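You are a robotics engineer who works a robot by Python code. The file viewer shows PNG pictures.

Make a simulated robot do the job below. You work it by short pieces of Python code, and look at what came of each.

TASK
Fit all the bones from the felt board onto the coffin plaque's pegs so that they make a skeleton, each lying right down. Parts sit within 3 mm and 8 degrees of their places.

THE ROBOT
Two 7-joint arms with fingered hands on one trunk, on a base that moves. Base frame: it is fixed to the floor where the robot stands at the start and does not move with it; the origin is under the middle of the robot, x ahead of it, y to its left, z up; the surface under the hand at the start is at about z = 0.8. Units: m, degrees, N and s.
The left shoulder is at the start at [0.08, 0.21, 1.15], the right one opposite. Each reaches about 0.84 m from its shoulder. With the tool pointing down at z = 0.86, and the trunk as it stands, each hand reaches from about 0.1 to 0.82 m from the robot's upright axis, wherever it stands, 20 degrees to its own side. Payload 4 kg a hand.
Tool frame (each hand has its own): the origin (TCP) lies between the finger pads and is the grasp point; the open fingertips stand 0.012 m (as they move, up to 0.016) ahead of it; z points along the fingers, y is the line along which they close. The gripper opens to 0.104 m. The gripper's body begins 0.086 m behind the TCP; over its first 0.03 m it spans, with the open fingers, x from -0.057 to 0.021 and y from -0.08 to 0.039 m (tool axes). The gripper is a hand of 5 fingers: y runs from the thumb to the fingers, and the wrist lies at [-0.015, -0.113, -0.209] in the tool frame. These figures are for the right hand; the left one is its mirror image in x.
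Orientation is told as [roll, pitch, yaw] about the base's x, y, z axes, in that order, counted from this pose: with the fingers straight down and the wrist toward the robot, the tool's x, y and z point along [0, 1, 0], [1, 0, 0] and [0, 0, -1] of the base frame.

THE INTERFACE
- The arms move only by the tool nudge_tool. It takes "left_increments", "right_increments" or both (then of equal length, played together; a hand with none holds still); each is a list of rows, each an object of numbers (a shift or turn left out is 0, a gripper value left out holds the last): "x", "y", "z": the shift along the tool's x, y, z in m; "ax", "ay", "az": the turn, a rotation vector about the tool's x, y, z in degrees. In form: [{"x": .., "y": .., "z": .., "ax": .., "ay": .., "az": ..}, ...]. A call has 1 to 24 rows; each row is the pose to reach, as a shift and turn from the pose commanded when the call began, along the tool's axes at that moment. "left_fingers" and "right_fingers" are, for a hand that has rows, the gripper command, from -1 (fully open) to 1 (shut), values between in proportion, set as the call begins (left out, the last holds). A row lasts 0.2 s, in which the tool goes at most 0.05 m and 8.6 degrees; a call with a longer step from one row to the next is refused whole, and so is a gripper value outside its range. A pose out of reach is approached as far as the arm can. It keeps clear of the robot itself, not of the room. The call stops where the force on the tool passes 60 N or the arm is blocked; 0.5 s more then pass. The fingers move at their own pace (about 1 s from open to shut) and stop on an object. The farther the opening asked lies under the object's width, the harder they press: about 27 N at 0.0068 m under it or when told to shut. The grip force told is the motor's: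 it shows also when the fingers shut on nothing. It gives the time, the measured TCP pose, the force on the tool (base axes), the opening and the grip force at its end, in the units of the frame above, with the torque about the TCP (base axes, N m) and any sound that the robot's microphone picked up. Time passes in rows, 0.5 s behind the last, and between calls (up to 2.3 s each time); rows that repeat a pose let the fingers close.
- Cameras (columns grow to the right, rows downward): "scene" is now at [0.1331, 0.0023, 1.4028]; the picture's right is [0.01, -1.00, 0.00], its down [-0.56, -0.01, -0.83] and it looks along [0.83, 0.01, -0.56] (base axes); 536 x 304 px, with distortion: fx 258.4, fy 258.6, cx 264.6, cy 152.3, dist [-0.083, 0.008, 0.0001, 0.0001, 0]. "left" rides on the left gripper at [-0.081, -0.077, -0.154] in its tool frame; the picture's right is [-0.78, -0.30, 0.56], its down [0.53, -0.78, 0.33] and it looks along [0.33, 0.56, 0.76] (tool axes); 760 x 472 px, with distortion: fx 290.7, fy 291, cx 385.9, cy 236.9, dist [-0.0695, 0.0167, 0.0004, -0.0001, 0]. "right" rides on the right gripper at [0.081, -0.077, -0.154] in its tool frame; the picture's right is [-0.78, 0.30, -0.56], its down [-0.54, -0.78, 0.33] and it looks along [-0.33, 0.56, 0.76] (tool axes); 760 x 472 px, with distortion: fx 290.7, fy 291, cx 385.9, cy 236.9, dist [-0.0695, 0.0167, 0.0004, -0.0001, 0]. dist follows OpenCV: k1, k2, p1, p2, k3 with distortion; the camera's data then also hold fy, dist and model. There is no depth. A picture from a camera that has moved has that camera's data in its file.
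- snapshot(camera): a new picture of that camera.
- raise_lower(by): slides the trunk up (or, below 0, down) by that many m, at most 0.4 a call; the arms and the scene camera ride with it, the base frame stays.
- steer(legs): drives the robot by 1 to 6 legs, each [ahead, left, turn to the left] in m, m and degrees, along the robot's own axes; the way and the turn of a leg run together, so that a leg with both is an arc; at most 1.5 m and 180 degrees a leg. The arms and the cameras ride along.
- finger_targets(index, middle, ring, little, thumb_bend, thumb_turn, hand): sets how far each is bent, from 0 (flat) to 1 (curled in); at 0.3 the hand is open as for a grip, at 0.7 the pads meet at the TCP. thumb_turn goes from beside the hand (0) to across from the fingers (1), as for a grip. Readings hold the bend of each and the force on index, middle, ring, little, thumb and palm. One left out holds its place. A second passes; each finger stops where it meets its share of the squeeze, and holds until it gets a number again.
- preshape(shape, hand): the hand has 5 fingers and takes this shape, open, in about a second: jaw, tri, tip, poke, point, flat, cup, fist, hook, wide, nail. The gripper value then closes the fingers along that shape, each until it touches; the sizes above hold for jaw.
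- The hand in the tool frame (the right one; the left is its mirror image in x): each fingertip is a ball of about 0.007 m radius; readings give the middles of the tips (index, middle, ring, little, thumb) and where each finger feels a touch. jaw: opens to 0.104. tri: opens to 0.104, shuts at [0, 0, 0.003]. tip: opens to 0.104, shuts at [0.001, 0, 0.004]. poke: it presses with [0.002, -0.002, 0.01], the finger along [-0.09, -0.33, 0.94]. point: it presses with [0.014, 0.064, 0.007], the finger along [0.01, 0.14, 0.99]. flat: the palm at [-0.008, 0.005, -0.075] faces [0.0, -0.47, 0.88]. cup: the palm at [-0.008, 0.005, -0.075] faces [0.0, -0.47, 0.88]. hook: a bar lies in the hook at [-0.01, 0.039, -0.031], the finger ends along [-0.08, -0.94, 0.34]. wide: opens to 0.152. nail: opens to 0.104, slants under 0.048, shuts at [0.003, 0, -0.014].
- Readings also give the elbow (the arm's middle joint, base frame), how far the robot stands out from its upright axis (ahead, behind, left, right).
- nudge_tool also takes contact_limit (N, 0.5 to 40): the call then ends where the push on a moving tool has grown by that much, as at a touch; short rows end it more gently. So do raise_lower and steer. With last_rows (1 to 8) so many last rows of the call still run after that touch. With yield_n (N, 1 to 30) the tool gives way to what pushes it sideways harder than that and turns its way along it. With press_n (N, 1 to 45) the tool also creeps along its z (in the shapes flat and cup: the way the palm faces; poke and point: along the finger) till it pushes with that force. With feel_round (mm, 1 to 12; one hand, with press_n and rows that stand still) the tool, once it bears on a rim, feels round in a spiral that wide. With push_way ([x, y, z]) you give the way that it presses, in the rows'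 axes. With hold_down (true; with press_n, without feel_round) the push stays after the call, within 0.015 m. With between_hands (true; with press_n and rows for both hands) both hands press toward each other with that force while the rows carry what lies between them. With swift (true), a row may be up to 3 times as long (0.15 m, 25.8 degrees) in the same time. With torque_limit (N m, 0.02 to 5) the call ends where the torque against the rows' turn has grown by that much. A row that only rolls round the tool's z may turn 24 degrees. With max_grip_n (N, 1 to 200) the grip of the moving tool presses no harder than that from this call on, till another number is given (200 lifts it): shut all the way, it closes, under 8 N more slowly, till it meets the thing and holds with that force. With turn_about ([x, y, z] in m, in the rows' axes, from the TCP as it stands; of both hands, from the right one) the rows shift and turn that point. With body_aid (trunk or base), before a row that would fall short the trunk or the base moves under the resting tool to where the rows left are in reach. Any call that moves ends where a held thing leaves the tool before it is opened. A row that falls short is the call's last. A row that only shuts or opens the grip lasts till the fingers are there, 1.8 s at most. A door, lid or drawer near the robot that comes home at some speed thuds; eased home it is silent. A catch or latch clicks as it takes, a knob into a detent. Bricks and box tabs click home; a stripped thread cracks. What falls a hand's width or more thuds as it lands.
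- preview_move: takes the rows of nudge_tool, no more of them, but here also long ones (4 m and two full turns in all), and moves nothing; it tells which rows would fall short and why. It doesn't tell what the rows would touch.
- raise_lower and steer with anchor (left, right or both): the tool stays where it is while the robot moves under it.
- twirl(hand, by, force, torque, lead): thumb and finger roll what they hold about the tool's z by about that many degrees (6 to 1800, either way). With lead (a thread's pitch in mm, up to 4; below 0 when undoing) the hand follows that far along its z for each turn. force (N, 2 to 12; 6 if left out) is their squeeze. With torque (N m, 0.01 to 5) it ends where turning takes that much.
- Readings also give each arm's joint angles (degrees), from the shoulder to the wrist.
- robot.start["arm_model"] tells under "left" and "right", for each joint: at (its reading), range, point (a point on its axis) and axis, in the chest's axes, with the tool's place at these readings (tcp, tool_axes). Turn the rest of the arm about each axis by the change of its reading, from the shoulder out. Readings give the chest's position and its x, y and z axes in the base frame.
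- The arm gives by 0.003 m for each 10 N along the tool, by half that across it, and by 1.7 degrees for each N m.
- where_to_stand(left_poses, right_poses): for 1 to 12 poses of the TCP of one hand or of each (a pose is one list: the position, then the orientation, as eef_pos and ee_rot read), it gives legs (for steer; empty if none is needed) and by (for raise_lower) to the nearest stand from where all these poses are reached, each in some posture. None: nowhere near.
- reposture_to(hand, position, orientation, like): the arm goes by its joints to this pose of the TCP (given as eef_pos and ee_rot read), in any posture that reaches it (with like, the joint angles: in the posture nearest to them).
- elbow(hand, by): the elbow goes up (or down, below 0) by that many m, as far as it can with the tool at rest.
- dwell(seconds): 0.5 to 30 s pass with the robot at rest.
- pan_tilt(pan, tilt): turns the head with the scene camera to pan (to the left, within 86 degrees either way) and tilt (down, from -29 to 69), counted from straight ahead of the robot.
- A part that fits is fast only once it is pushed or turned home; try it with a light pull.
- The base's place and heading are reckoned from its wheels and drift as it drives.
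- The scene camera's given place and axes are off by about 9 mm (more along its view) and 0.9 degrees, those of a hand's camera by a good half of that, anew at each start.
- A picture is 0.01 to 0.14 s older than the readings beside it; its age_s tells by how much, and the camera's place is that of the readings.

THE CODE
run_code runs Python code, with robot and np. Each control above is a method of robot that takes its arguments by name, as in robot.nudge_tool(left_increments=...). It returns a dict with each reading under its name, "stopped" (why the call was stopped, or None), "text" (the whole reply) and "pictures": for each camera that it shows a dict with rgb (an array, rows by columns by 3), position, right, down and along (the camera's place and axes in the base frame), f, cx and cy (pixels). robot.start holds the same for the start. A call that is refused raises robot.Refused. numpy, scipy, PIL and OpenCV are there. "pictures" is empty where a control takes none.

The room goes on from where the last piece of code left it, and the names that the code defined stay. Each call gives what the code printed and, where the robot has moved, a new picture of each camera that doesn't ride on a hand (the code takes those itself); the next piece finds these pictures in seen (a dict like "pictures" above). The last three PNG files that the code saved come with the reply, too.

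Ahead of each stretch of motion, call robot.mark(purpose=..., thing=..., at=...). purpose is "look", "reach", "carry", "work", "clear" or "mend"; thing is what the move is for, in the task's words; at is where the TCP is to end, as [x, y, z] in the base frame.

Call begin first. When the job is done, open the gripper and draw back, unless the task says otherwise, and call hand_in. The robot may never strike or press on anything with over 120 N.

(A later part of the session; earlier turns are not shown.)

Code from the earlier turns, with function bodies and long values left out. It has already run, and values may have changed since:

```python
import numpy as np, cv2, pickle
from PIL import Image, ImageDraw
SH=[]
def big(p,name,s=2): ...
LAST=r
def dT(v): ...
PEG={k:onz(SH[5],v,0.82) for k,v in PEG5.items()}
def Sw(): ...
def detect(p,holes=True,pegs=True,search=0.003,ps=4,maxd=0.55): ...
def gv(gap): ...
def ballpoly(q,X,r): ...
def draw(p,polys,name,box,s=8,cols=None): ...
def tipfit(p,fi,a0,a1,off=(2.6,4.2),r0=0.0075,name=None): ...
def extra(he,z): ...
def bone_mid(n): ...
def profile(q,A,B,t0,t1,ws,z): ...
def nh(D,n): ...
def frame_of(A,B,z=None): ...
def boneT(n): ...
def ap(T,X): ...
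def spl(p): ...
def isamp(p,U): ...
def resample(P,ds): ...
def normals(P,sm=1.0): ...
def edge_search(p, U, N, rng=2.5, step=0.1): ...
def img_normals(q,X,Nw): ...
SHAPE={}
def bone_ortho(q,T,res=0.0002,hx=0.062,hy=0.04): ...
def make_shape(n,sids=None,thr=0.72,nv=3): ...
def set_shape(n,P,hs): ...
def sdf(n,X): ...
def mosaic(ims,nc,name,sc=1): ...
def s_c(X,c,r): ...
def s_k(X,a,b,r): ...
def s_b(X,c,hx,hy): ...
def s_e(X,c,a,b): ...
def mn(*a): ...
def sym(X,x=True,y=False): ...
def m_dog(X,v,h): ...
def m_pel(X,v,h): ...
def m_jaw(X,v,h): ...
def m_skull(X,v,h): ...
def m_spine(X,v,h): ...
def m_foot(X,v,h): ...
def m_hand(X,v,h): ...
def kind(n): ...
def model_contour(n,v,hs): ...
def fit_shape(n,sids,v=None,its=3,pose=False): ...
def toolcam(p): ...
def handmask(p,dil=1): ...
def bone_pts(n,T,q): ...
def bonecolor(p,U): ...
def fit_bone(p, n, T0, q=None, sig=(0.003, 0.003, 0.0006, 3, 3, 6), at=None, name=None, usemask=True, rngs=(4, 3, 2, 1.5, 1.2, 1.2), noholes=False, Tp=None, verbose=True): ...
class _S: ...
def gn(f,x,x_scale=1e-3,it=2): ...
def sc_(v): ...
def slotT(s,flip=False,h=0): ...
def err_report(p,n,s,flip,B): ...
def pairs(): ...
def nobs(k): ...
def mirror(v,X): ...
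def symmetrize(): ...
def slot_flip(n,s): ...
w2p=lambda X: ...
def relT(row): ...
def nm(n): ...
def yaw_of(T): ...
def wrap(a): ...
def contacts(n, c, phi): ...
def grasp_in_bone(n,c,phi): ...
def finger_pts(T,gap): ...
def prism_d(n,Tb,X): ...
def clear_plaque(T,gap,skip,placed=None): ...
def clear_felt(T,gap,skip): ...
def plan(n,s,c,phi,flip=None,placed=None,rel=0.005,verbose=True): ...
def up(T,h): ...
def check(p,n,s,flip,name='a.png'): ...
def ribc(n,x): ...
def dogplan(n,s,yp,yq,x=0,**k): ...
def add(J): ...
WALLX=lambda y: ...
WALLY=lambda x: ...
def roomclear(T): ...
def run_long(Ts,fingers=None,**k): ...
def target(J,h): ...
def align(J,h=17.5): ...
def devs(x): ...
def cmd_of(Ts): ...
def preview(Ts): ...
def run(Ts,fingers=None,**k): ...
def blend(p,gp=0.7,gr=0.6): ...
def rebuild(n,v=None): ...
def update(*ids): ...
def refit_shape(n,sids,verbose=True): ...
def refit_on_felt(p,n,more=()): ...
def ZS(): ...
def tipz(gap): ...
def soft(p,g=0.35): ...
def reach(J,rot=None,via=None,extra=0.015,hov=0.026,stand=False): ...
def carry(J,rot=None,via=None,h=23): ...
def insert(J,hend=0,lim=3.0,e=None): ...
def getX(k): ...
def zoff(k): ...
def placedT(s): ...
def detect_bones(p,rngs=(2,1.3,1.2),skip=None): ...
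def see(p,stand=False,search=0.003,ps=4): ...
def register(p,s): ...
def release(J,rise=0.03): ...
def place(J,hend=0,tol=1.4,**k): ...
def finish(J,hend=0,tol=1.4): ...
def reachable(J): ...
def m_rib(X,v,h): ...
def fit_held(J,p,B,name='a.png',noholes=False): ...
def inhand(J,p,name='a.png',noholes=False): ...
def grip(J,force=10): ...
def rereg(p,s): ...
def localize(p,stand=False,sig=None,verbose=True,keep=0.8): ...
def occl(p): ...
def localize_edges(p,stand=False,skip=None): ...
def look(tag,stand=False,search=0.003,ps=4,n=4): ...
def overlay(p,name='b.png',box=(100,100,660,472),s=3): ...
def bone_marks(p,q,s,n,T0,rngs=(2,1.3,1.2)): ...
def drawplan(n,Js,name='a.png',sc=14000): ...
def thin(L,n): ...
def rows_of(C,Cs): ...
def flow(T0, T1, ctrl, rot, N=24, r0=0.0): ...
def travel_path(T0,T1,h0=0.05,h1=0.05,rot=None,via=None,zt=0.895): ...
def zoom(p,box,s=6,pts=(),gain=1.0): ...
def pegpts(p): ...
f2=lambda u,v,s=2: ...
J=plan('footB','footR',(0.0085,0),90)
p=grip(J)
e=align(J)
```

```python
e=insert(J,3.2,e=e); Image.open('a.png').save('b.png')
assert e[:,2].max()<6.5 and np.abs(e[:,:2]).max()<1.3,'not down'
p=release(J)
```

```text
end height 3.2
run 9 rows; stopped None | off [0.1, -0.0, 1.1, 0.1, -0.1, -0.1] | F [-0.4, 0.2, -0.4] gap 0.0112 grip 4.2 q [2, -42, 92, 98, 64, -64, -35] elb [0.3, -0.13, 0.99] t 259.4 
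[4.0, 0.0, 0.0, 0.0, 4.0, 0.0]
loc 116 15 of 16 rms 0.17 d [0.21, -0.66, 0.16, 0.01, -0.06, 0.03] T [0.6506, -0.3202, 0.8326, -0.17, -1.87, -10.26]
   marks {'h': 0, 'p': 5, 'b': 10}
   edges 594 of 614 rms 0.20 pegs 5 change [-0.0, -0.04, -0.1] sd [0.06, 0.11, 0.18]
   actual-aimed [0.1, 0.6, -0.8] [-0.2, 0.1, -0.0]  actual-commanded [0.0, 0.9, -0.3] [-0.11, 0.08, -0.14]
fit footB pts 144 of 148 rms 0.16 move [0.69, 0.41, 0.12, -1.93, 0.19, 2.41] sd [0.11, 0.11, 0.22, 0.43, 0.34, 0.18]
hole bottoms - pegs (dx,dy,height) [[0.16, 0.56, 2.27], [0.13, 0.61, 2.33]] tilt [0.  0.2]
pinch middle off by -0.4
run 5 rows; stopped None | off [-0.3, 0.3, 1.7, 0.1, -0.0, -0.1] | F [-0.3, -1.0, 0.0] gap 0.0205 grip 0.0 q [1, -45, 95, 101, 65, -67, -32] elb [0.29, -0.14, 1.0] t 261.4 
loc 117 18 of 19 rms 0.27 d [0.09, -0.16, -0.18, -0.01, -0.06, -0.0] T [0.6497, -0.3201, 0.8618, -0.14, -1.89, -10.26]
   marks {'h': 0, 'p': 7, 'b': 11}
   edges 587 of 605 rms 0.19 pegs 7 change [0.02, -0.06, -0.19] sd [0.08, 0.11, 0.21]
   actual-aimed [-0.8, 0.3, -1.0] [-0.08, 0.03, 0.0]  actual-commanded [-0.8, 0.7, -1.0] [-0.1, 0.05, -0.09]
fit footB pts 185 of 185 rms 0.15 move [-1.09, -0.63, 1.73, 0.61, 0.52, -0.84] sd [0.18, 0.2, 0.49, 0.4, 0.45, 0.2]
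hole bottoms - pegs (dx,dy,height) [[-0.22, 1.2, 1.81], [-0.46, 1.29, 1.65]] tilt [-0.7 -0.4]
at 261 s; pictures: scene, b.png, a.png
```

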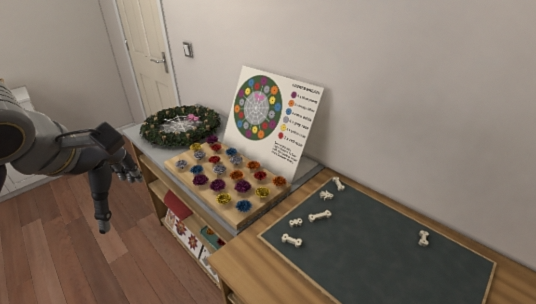

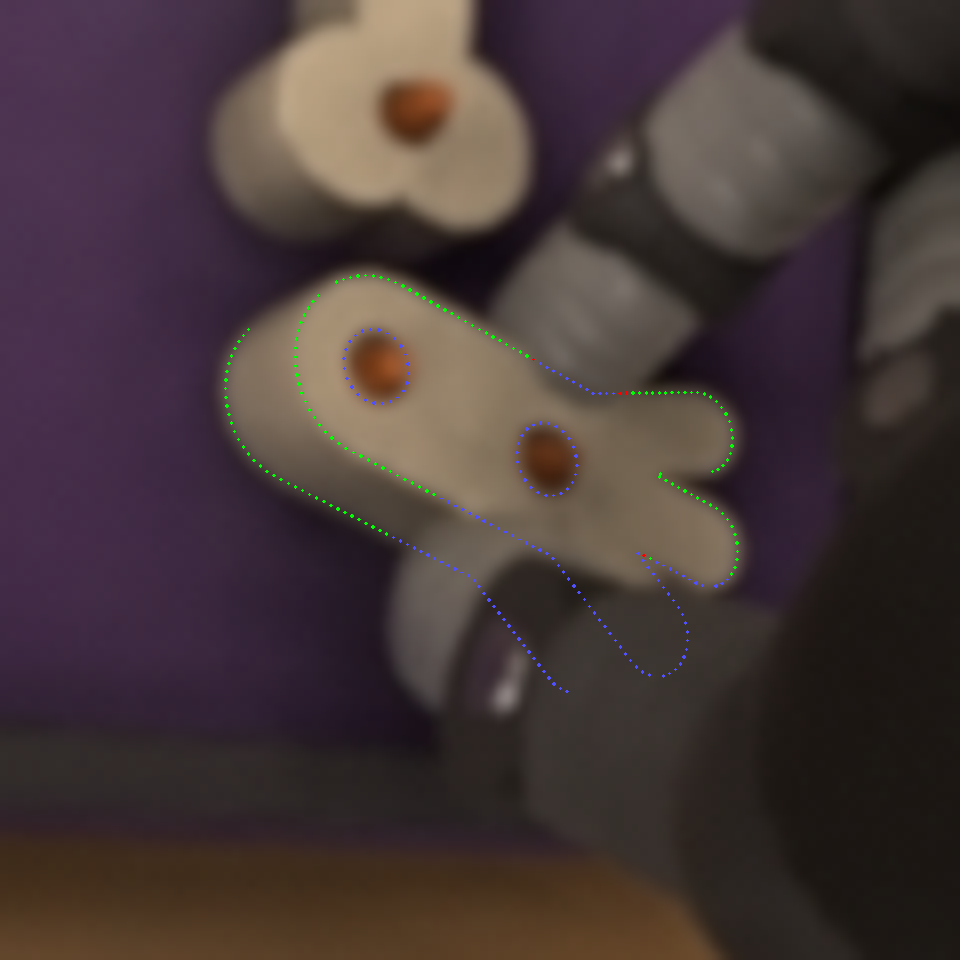

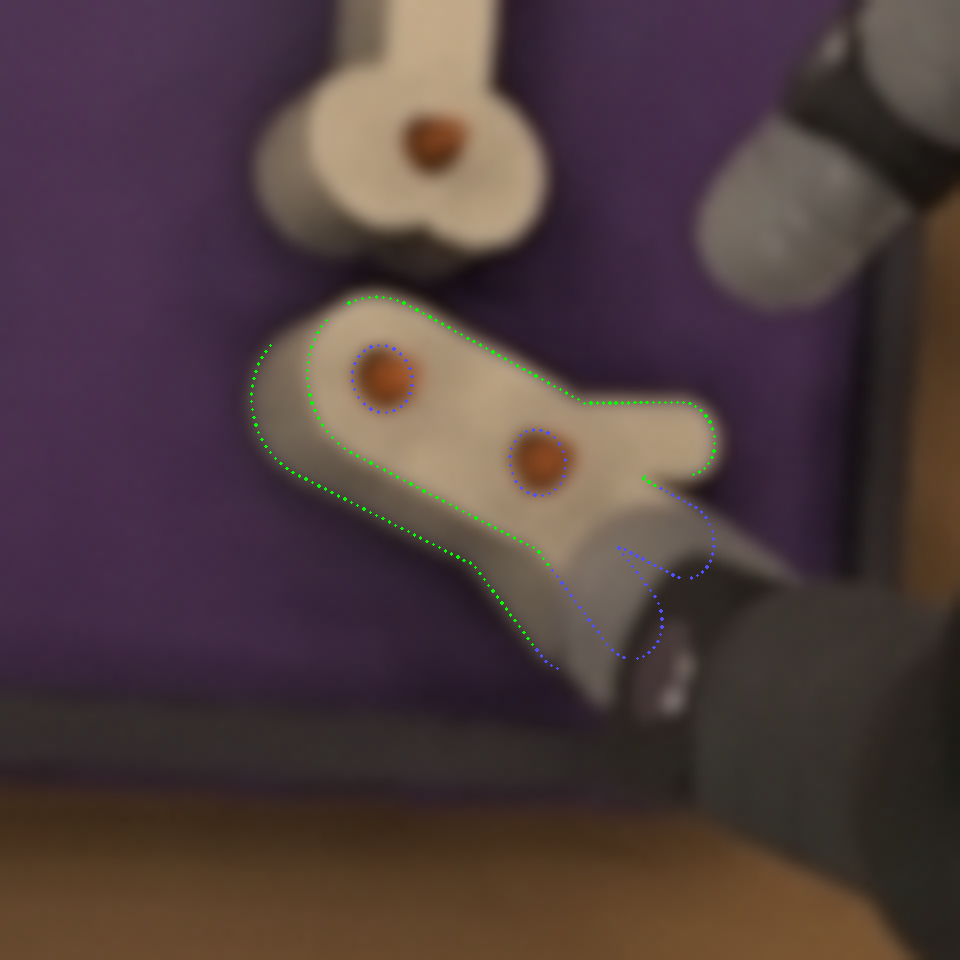

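```python
J=dogplan('shinB','shinL',23,-76); reachable(J)
p=reach(J); print(FITINFO[1].sum(),len(FITINFO[0]))
```

```text
shinB -> shinL w 10.8 contact angles [0.0, -0.0] pick [0.712 0.493] 23 place [ 0.684 -0.237] -76 felt (26.9, 'spine') plaque (29.8, 'rim') hmin 0 com off [ 0.7 -0.6]
    shinB room 0.234 | every row is in reach
run 21 rows; stopped None | off [-0.3, 0.8, 0.7, -0.1, 0.1, 0.0] | F [0.7, -0.7, -0.4] gap 0.0256 grip 0.2 q [-20, 39, -4, 65, -25, -79, 48] elb [0.52, 0.16, 0.97] t 267.1 
loc 118 5 of 5 rms 0.09 d [-0.15, 0.04, 0.13, 0.05, 0.03, -0.02] T [0.7117, 0.4937, 0.8469, 0.12, -0.04, 22.86]
   marks {'h': 5, 'p': 0, 'b': 0}
   actual-aimed [-0.2, 0.5, -1.1] [0.12, 0.01, -0.05]  actual-commanded [-0.2, 0.5, -1.1] [0.12, 0.01, -0.05]
shape shinB [0.88, 4.44, 7.65, 5.35] hole r 2.99 shift [-0.08, 0.02] 0.05
fit shinB pts 281 of 282 rms 0.13 move [0.18, 0.16, -0.35, -0.1, -0.15, -0.06] sd [0.13, 0.13, 0.3, 0.32, 0.24, 0.12]
281 364
at 267 s; pictures: scene, a.png
```

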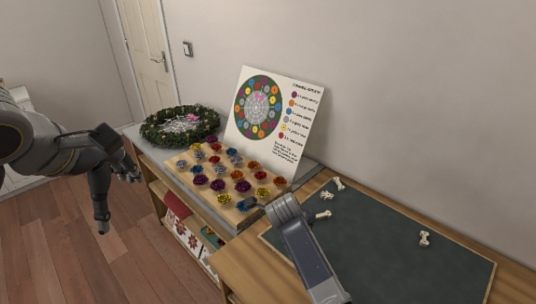

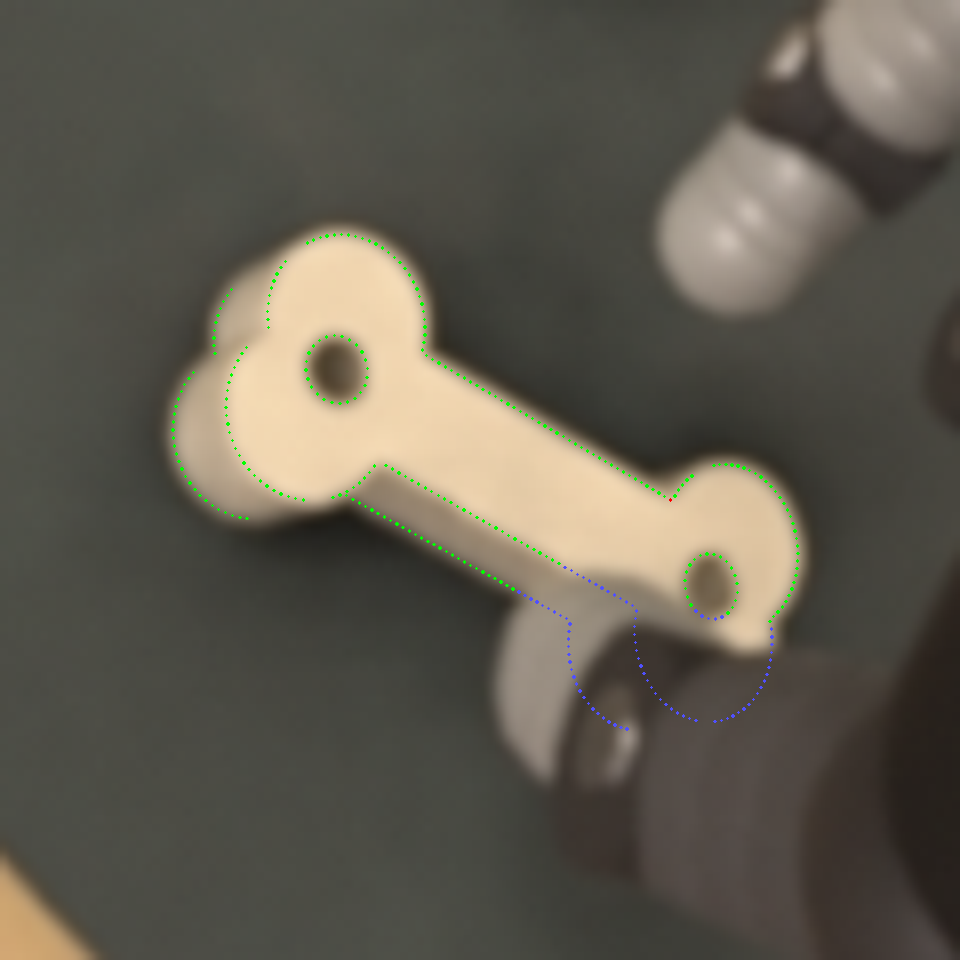

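```python
p=grip(J); assert FITINFO[1].sum()>120 and LAST['right_finger forces'][0]>5
Image.open('a.png').save('c.png')
p=place(J)
```

```text
run 4 rows; stopped None | off [1.1, -0.9, -1.2, -0.1, 0.1, -0.1] | F [0.3, 0.2, 1.1] gap 0.0256 grip 0.0 q [-20, 38, -5, 62, -25, -75, 50] elb [0.52, 0.15, 0.96] t 268.2 
loc 119 6 of 6 rms 0.12 d [-0.45, 0.31, -0.66, -0.01, 0.0, -0.02] T [0.7112, 0.494, 0.8223, 0.12, -0.1, 22.87]
   marks {'h': 6, 'p': 0, 'b': 0}
   actual-aimed [-0.7, 0.7, 0.7] [0.15, -0.04, 0.03]  actual-commanded [-0.7, 0.8, 0.5] [0.2, -0.04, 0.01]
run 3 rows; stopped None | off [0.2, -0.7, -0.3, -0.0, 0.0, -0.0] | F [-0.5, -0.4, 0.0] gap 0.0085 grip 10.1 q [-20, 38, -5, 62, -25, -75, 50] elb [0.52, 0.15, 0.96] t 270.1 
[8.5, 0.1, 0.1, 0.1, 8.5, 0.1] [0.0009, 0.0086, 0.0041] [0.0001, -0.0129, 0.002] [[0.0005, 0.0044, 0.0037], None, None, None, [0.0006, -0.0066, 0.002]]
loc 120 4 of 4 rms 0.06 d [-0.36, 0.36, -0.53, 0.0, 0.01, -0.02] T [0.7112, 0.4939, 0.8218, 0.13, -0.07, 22.87]
   marks {'h': 4, 'p': 0, 'b': 0}
   actual-aimed [-0.2, 0.1, -0.2] [0.05, 0.01, 0.01]  actual-commanded [-0.6, 0.6, -0.0] [0.19, -0.01, 0.01]
fit shinB pts 201 of 213 rms 0.18 move [0.2, -1.42, 0.15, -0.25, 0.25, 3.06] sd [0.1, 0.09, 0.19, 0.4, 0.24, 0.12]
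run 20 rows; stopped None | off [0.3, 0.7, 0.2, -0.2, 0.2, -0.2] | F [0.4, 0.1, -0.3] gap 0.0083 grip 10.3 q [28, -2, 52, 117, -25, -89, 42] elb [0.43, 0.0, 0.91] t 275.2 
loc 121 26 of 26 rms 0.23 d [-0.51, -0.5, 0.35, 0.05, 0.05, -0.01] T [0.6859, -0.2382, 0.8528, 0.15, -0.41, -79.38]
   marks {'h': 0, 'p': 7, 'b': 19}
   edges 1020 of 1024 rms 0.20 pegs 7 change [0.03, 0.03, 0.04] sd [0.04, 0.07, 0.1]
   actual-aimed [0.8, -0.0, -0.6] [-0.06, -0.27, 0.13]  actual-commanded [0.8, -0.0, -0.6] [-0.06, -0.27, 0.13]
fit shinB pts 196 of 208 rms 0.18 move [-0.26, -1.33, 0.19, -0.37, 0.81, 3.05] sd [0.1, 0.1, 0.19, 0.42, 0.24, 0.13]
hole bottoms - pegs (dx,dy,height) [[1.44, 0.06, 22.73], [1.31, -0.05, 22.13]] tilt [-0.8 -0.2]
run 2 rows; stopped None | off [0.9, 0.9, 1.1, 0.1, -0.0, -0.1] | F [0.5, -0.3, -0.6] gap 0.0071 grip 9.7 q [28, -3, 52, 116, -25, -89, 43] elb [0.43, 0.01, 0.91] t 276.1 
loc 122 24 of 24 rms 0.24 d [-0.48, 0.25, -0.47, 0.02, 0.04, -0.09] T [0.6852, -0.2381, 0.847, -0.66, -0.36, -79.34]
   marks {'h': 0, 'p': 7, 'b': 17}
   edges 898 of 906 rms 0.20 pegs 7 change [0.01, 0.01, 0.12] sd [0.04, 0.07, 0.11]
   actual-aimed [0.5, 0.1, -0.9] [0.08, -0.03, 0.15]  actual-commanded [0.7, 0.1, -1.1] [0.05, -0.17, 0.22]
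fit shinB pts 195 of 207 rms 0.18 move [-0.63, -0.76, 0.11, -1.14, 0.73, 0.32] sd [0.1, 0.1, 0.19, 0.42, 0.24, 0.13]
hole bottoms - pegs (dx,dy,height) [[1.25, -1.22, 16.47], [0.7, 0.61, 16.49]] tilt [ 0.2 -0.8]
end height 0.2
run 12 rows; stopped None | off [-0.3, -0.9, -0.6, -0.2, -0.1, 0.2] | F [0.8, -0.3, 0.1] gap 0.0077 grip 9.9 q [27, -8, 50, 116, -22, -85, 46] elb [0.4, -0.01, 0.91] t 278.8 
[9.3, 0.1, 0.0, 0.0, 8.7, 0.0]
loc 123 23 of 23 rms 0.23 d [-0.14, 0.99, -0.28, 0.05, 0.0, -0.13] T [0.6841, -0.2373, 0.8316, -0.64, -1.32, -76.74]
   marks {'h': 0, 'p': 7, 'b': 16}
   edges 802 of 809 rms 0.20 pegs 7 change [0.01, -0.04, 0.03] sd [0.04, 0.07, 0.11]
   actual-aimed [-0.2, 0.4, 0.9] [-0.14, 0.02, -0.01]  actual-commanded [0.2, 0.4, 0.3] [-0.13, -0.11, 0.11]
fit shinB pts 171 of 176 rms 0.15 move [-0.47, -0.69, 0.02, -1.58, 0.92, 0.19] sd [0.1, 0.1, 0.19, 0.37, 0.26, 0.14]
hole bottoms - pegs (dx,dy,height) [[-0.26, 0.28, 1.08], [-0.43, 0.34, 0.97]] tilt [-0.1 -0.3]
pinch middle off by -0.5
run 5 rows; stopped None | off [1.2, -0.1, -0.9, -0.1, -0.1, 0.1] | F [0.4, -0.1, 0.5] gap 0.0165 grip 0.1 q [28, -3, 52, 119, -24, -89, 39] elb [0.42, 0.0, 0.91] t 280.8 
loc 124 26 of 26 rms 0.23 d [-0.86, -0.21, 0.34, 0.06, 0.05, -0.11] T [0.6846, -0.237, 0.8616, -0.61, -1.38, -76.73]
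   marks {'h': 0, 'p': 7, 'b': 19}
   edges 1088 of 1097 rms 0.19 pegs 7 change [0.02, -0.03, 0.02] sd [0.05, 0.07, 0.1]
   actual-aimed [0.5, 0.4, 0.3] [-0.11, -0.03, 0.03]  actual-commanded [0.7, 0.5, 0.3] [-0.15, -0.11, 0.1]
fit shinB pts 218 of 222 rms 0.12 move [0.04, -0.3, -0.04, 0.02, -0.19, -0.05] sd [0.14, 0.15, 0.35, 0.33, 0.29, 0.14]
hole bottoms - pegs (dx,dy,height) [[-0.07, 0.26, -0.11], [-0.22, 0.27, 0.03]] tilt [0.2 0.1]
at 281 s; pictures: scene, c.png, b.png, a.png
```

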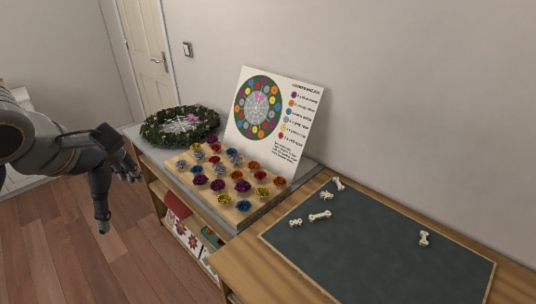

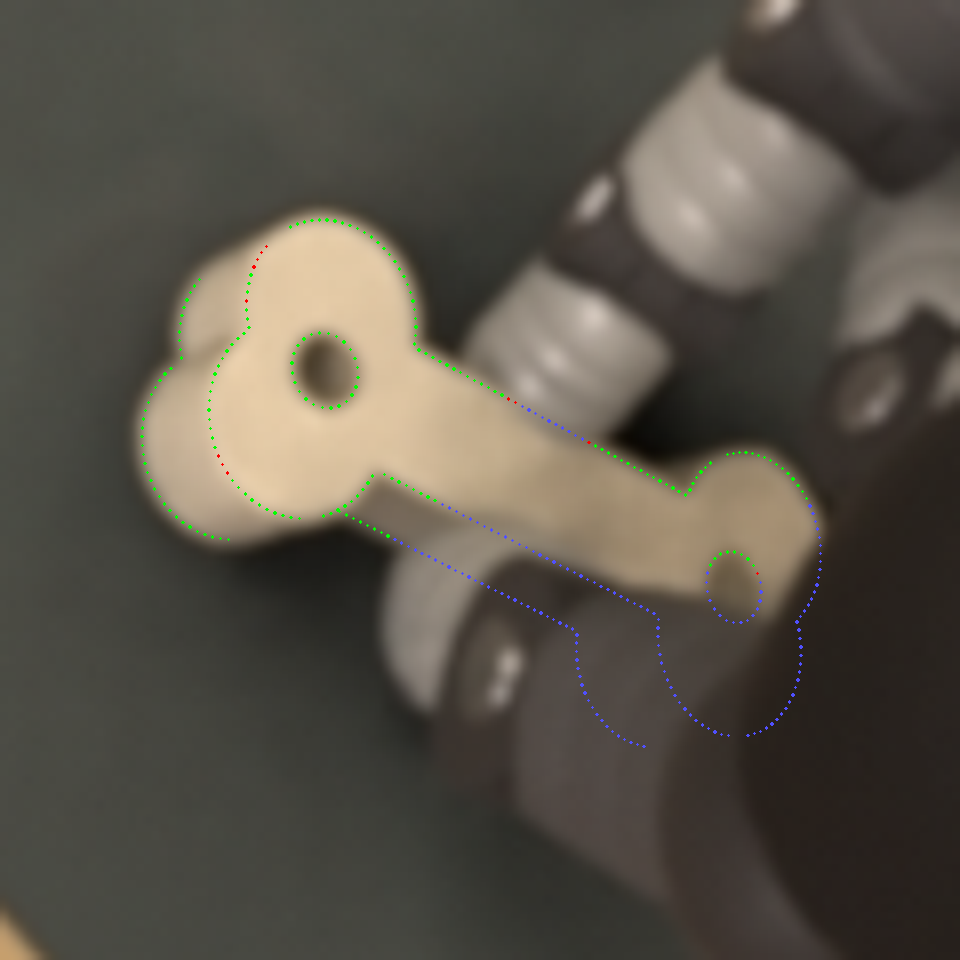

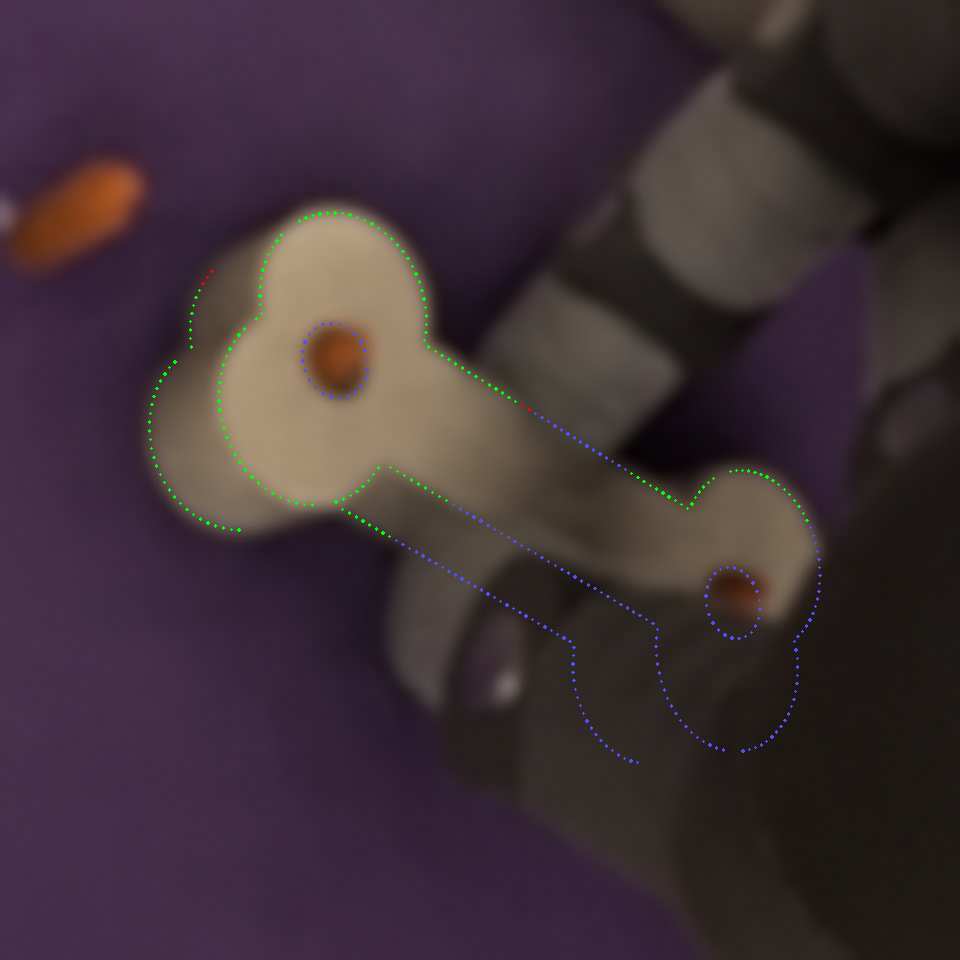

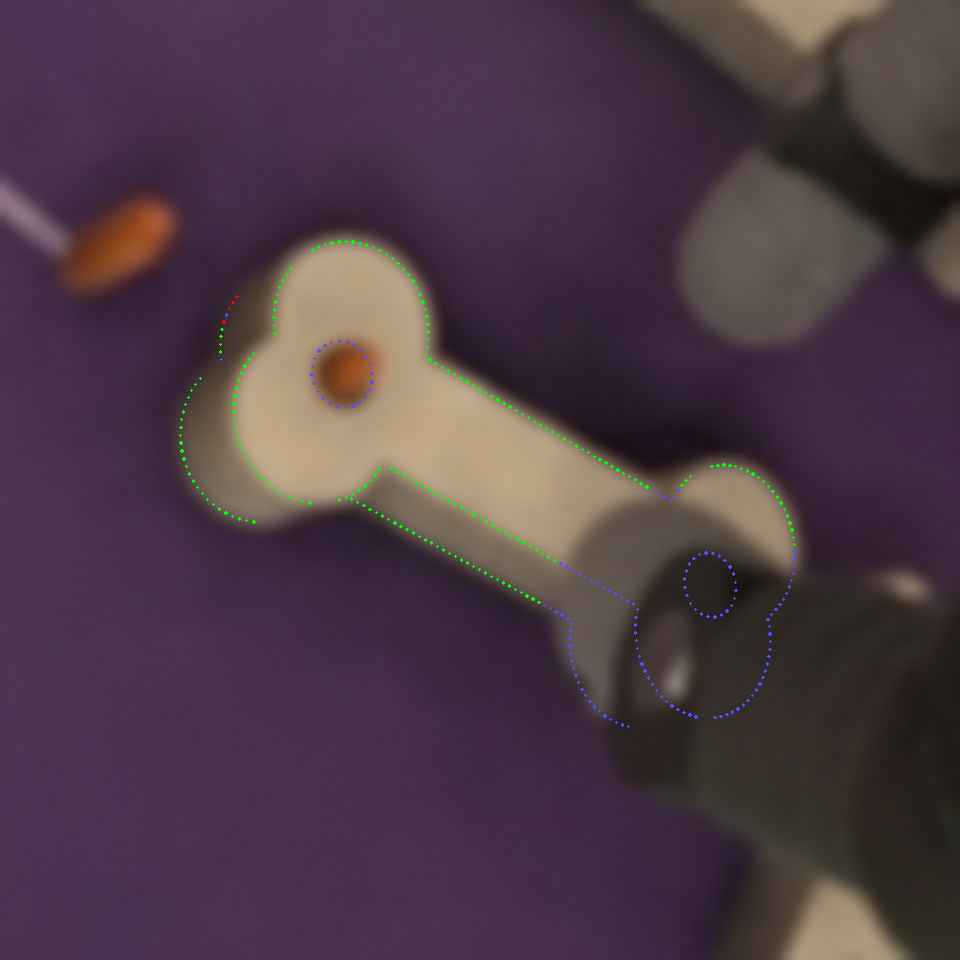

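```python
for x in (-0.008,-0.007,-0.006,0,0.006,0.007,0.008):
    print(x,end=' '); J=dogplan('spine','spine',63,-80,x)
J=dogplan('spine','spine',63,-80,0.007); reachable(J)
drawplan('spine',[J],sc=14000); big(SH[-1],'b.png')
print(SHAPE['spine']['holes'],np.linalg.norm(PEG[('spine',0)]-PEG[('spine',1)]))
```

```text
-0.008 spine -> spine w 15.9 contact angles [-25.6, -22.5] pick [0.764 0.537] 64 place [ 0.871 -0.235] -79 felt (54.2, 'femB') plaque (0.4, 'rib3') hmin 1 com off [-7.3 -0.5]
-0.007 spine -> spine w 14.8 contact angles [-1.7, -0.0] pick [0.765 0.537] 64 place [ 0.87  -0.235] -79 felt (52.9, 'femB') plaque (1.4, 'rib3') hmin 0 com off [-6.3 -0.5]
-0.006 spine -> spine w 15.8 contact angles [24.4, 22.0] pick [0.766 0.537] 64 place [ 0.869 -0.236] -79 felt (52.1, 'femB') plaque (1.9, 'rib3') hmin 0 com off [-5.3 -0.5]
0 spine -> spine w 18.8 contact angles [0.0, 0.2] pick [0.772 0.534] 64 place [ 0.863 -0.237] -79 felt (46.7, 'femB') plaque (6.2, 'rib3') hmin 0 com off [ 0.7 -0.6]
0.006 spine -> spine w 16.0 contact angles [-27.6, -24.4] pick [0.777 0.531] 64 place [ 0.857 -0.238] -79 felt (40.0, 'femB') plaque (8.2, 'pelvis') hmin 0 com off [ 6.7 -0.6]
0.007 spine -> spine w 14.8 contact angles [-3.9, -2.6] pick [0.778 0.531] 64 place [ 0.856 -0.238] -79 felt (38.8, 'femB') plaque (7.2, 'pelvis') hmin 0 com off [ 7.7 -0.6]
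0.008 spine -> spine w 15.7 contact angles [22.9, 21.2] pick [0.779 0.53 ] 64 place [ 0.855 -0.238] -79 felt (37.9, 'femB') plaque (6.2, 'pelvis') hmin 0 com off [ 8.7 -0.5]
spine -> spine w 14.8 contact angles [-3.9, -2.6] pick [0.778 0.531] 64 place [ 0.856 -0.238] -79 felt (38.8, 'femB') plaque (7.2, 'pelvis') hmin 0 com off [ 7.7 -0.6]
    spine room 0.194 | every row is in reach
[[-1.40266798e-02  1.11022302e-16]
 [ 1.40266798e-02  1.11022302e-16]] 0.028125646310009505
at 281 s; pictures: scene, a.png, b.png
```

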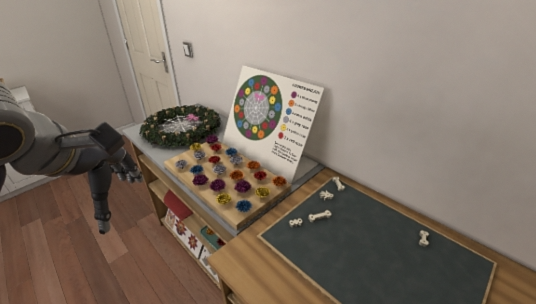

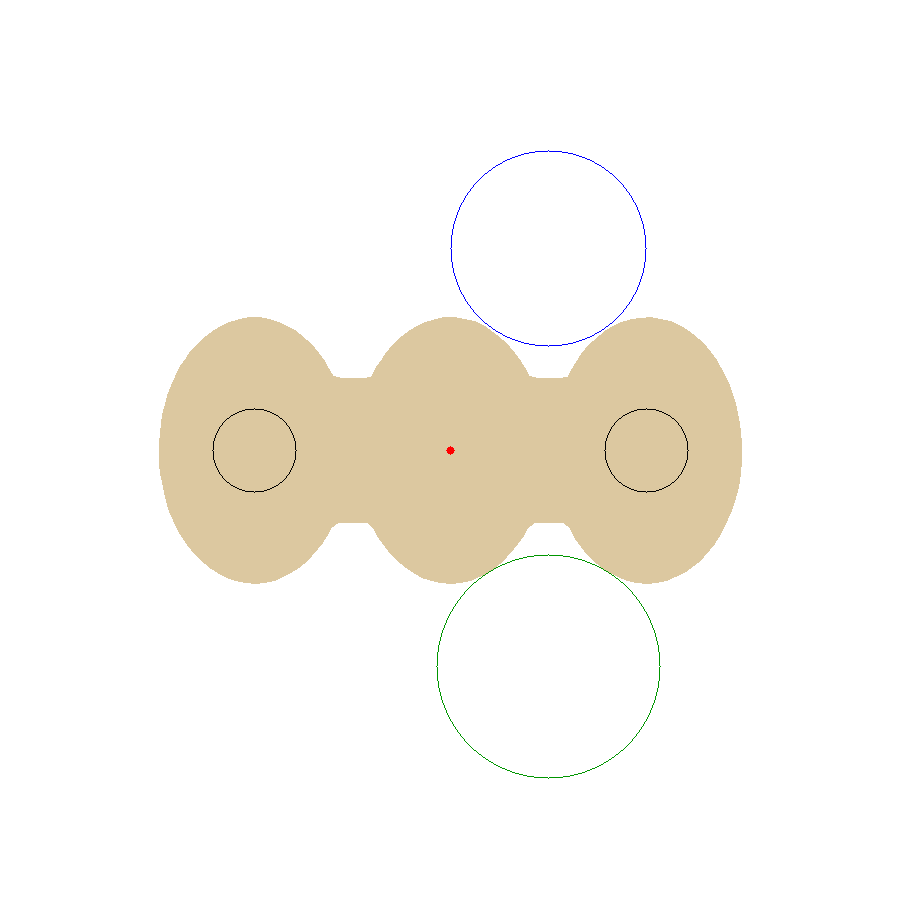

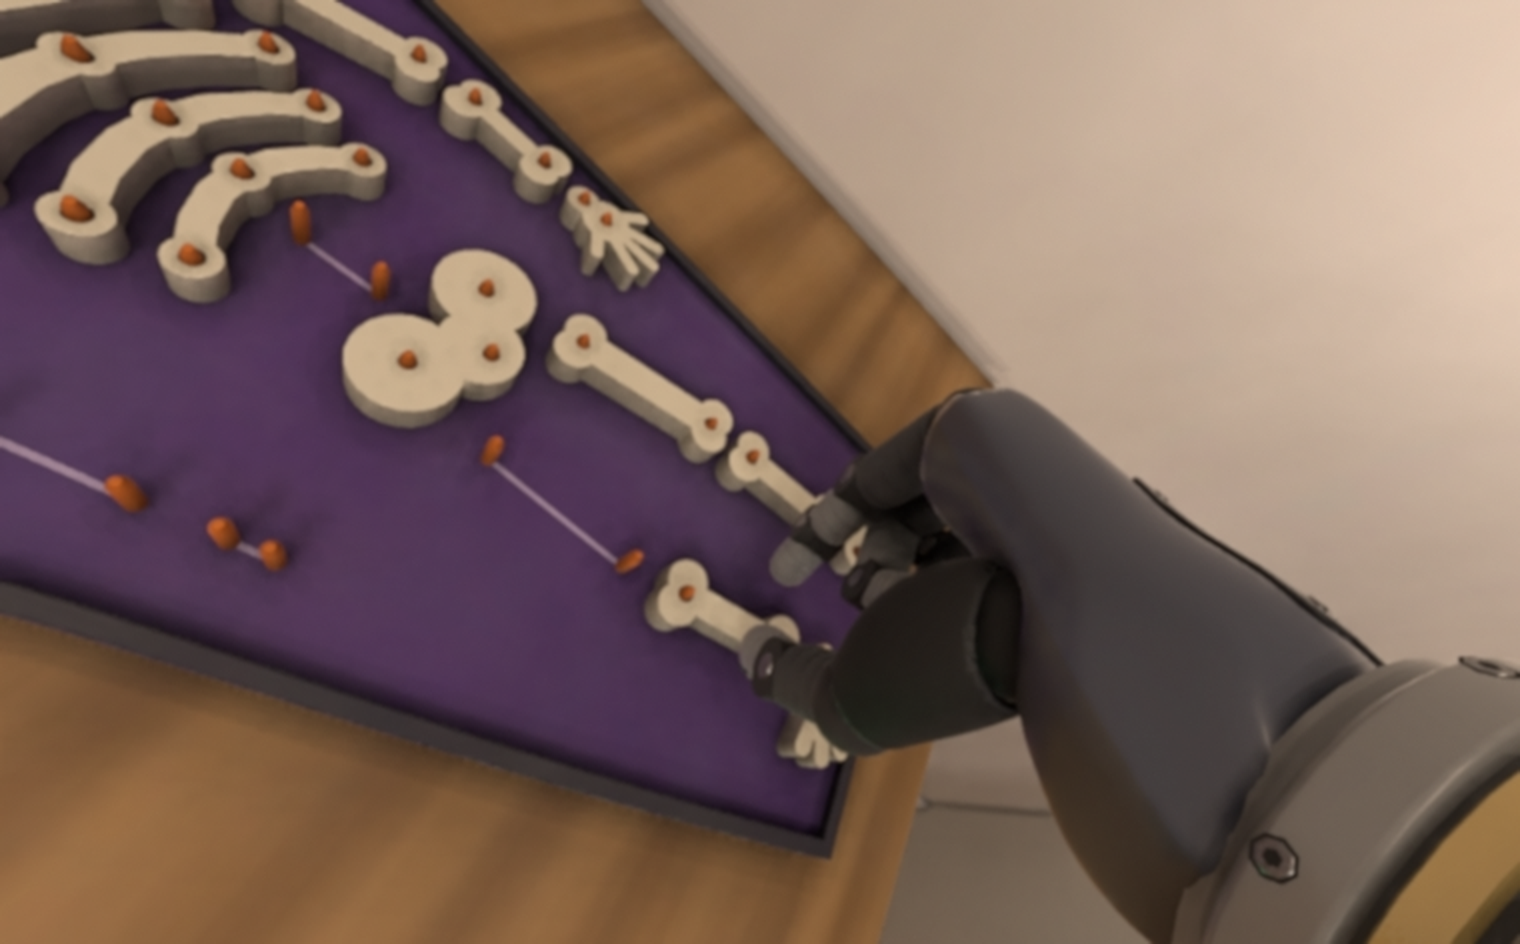

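```python
p=reach(J); print(FITINFO[1].sum(),len(FITINFO[0])); big(p,'b.png')
```

```text
run 20 rows; stopped None | off [-2.5, -0.0, 0.4, -0.1, 0.1, 0.1] | F [-1.2, -0.1, -0.8] gap 0.0291 grip 0.0 q [-9, 49, 3, 49, 4, -61, -10] elb [0.57, 0.18, 1.0] t 285.9 
loc 125 2 of 2 rms 0.05 d [-0.54, -0.35, -0.25, 0.0, -0.01, -0.01] T [0.7795, 0.5291, 0.8483, 0.14, -0.09, 63.57]
   marks {'h': 2, 'p': 0, 'b': 0}
   actual-aimed [1.5, -1.7, 0.3] [0.14, 0.09, -0.09]  actual-commanded [1.5, -1.7, 0.3] [0.14, 0.09, -0.09]
shape spine [6.62, 9.64, 4.97] hole r 2.95 shift [-0.01, -0.04] -0.01
fit spine pts 242 of 246 rms 0.13 move [0.33, 0.31, -0.75, 0.67, 0.09, 0.07] sd [0.13, 0.13, 0.32, 0.4, 0.31, 0.18]
242 258
at 286 s; pictures: scene, a.png, b.png
```

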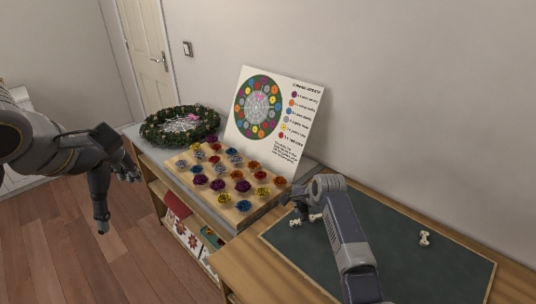

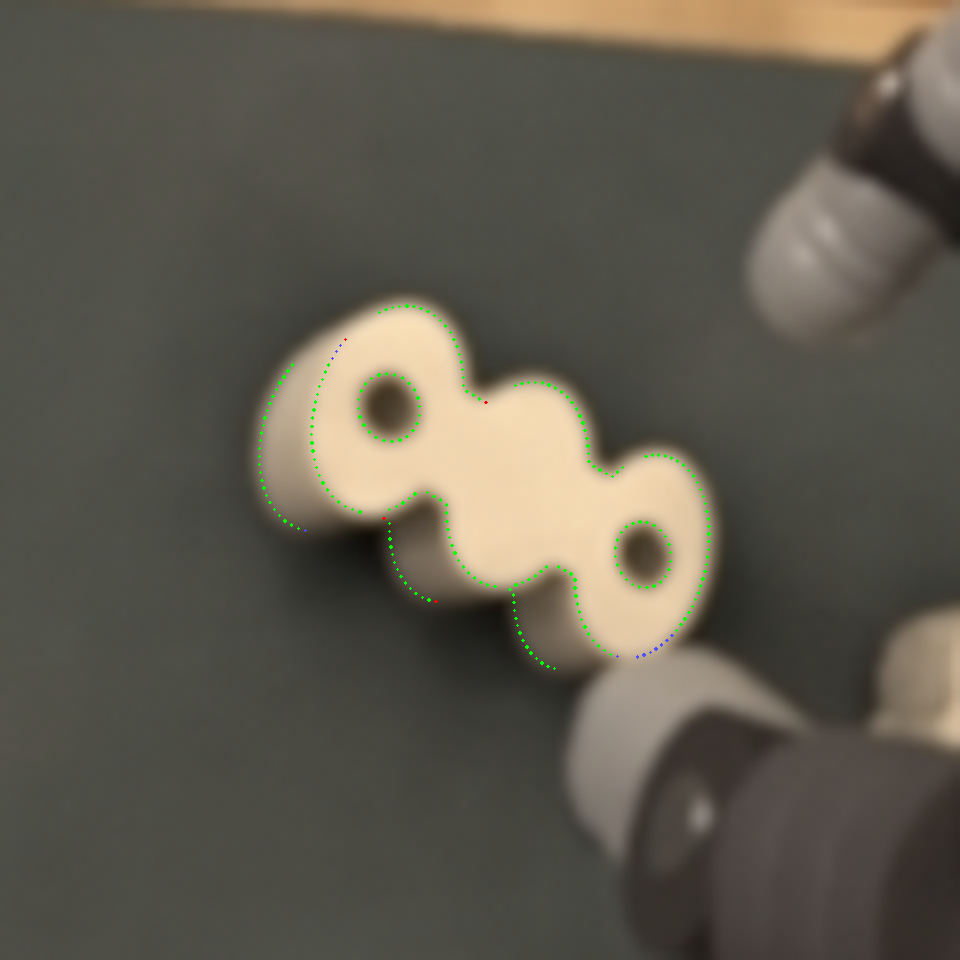

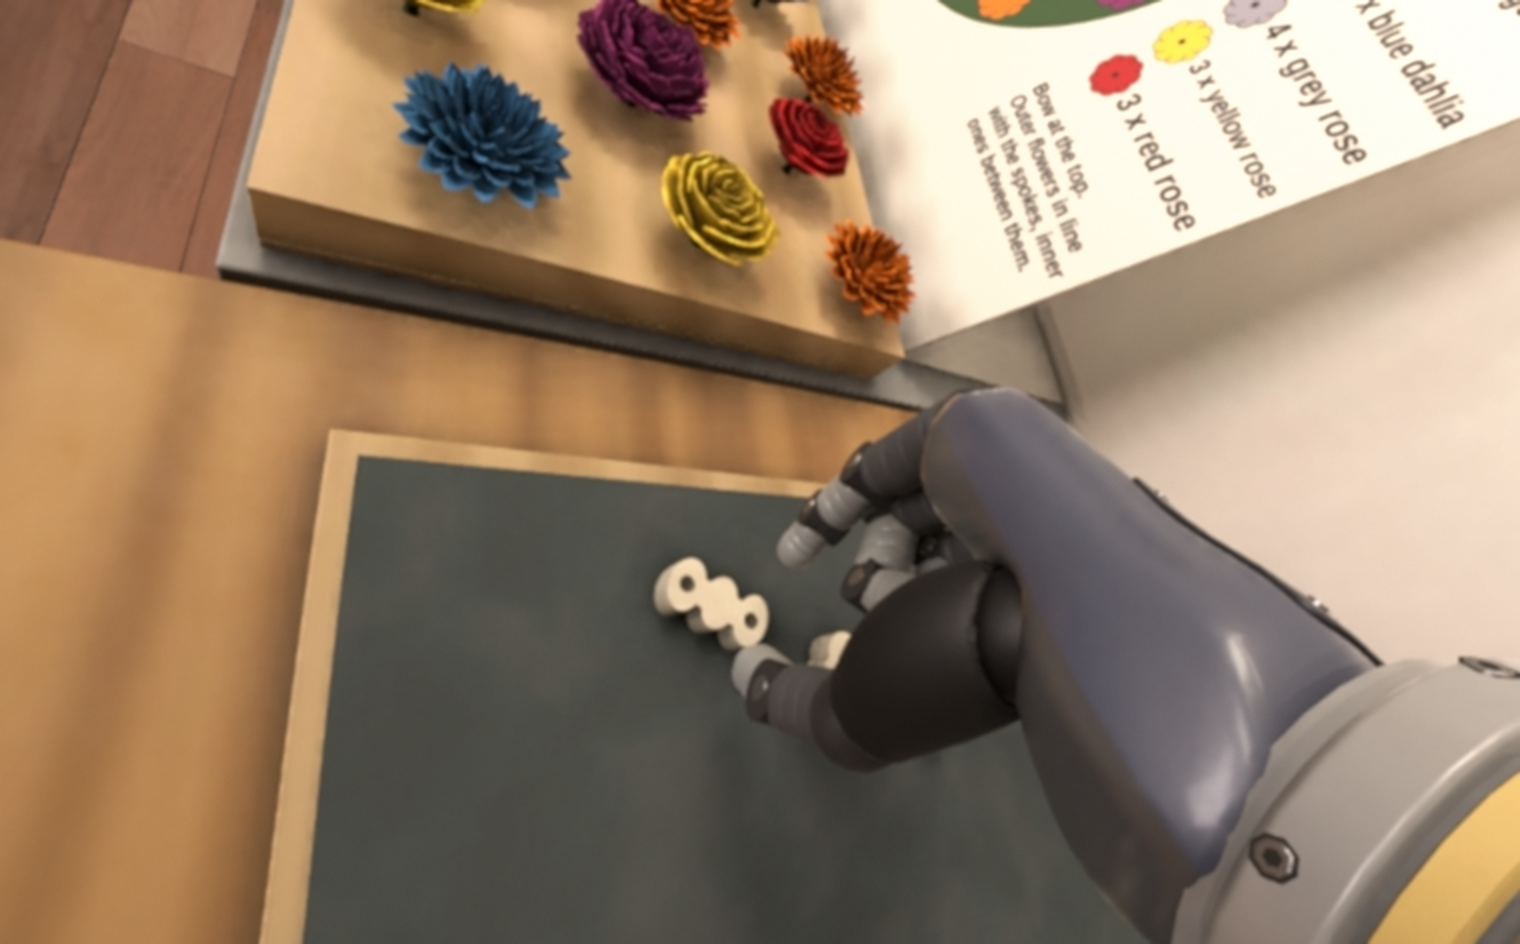

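```python
p=grip(J)
```

```text
run 4 rows; stopped None | off [0.1, -0.4, -1.3, -0.1, 0.1, 0.0] | F [1.3, -0.4, 1.0] gap 0.0291 grip 0.1 q [-9, 48, 3, 46, 4, -57, -10] elb [0.57, 0.17, 0.99] t 287.0 
loc 126 2 of 2 rms 0.04 d [-0.15, -0.2, -0.16, 0.0, -0.0, 0.01] T [0.7779, 0.5304, 0.8223, 0.12, -0.12, 63.58]
   marks {'h': 2, 'p': 0, 'b': 0}
   actual-aimed [-0.1, -0.5, 0.7] [0.16, 0.05, -0.03]  actual-commanded [0.3, -0.8, 0.8] [0.22, 0.09, -0.07]
run 3 rows; stopped None | off [0.6, 0.1, -1.0, -0.0, 0.0, -0.0] | F [-0.4, -0.6, -0.8] gap 0.0105 grip 9.9 q [-9, 48, 3, 46, 4, -57, -10] elb [0.57, 0.17, 0.99] t 289.1 
[9.0, 0.0, 0.0, 0.0, 8.6, 0.0] [0.0007, 0.0093, 0.0036] [-0.0002, -0.0154, 0.0033] [[0.0007, 0.0052, 0.0042], None, None, None, [0.0004, -0.0099, 0.0032]]
fit spine pts 185 of 192 rms 0.15 move [0.47, -1.51, 0.21, 0.03, -0.35, 2.79] sd [0.1, 0.1, 0.19, 0.43, 0.26, 0.18]
at 289 s; pictures: scene, a.png
```

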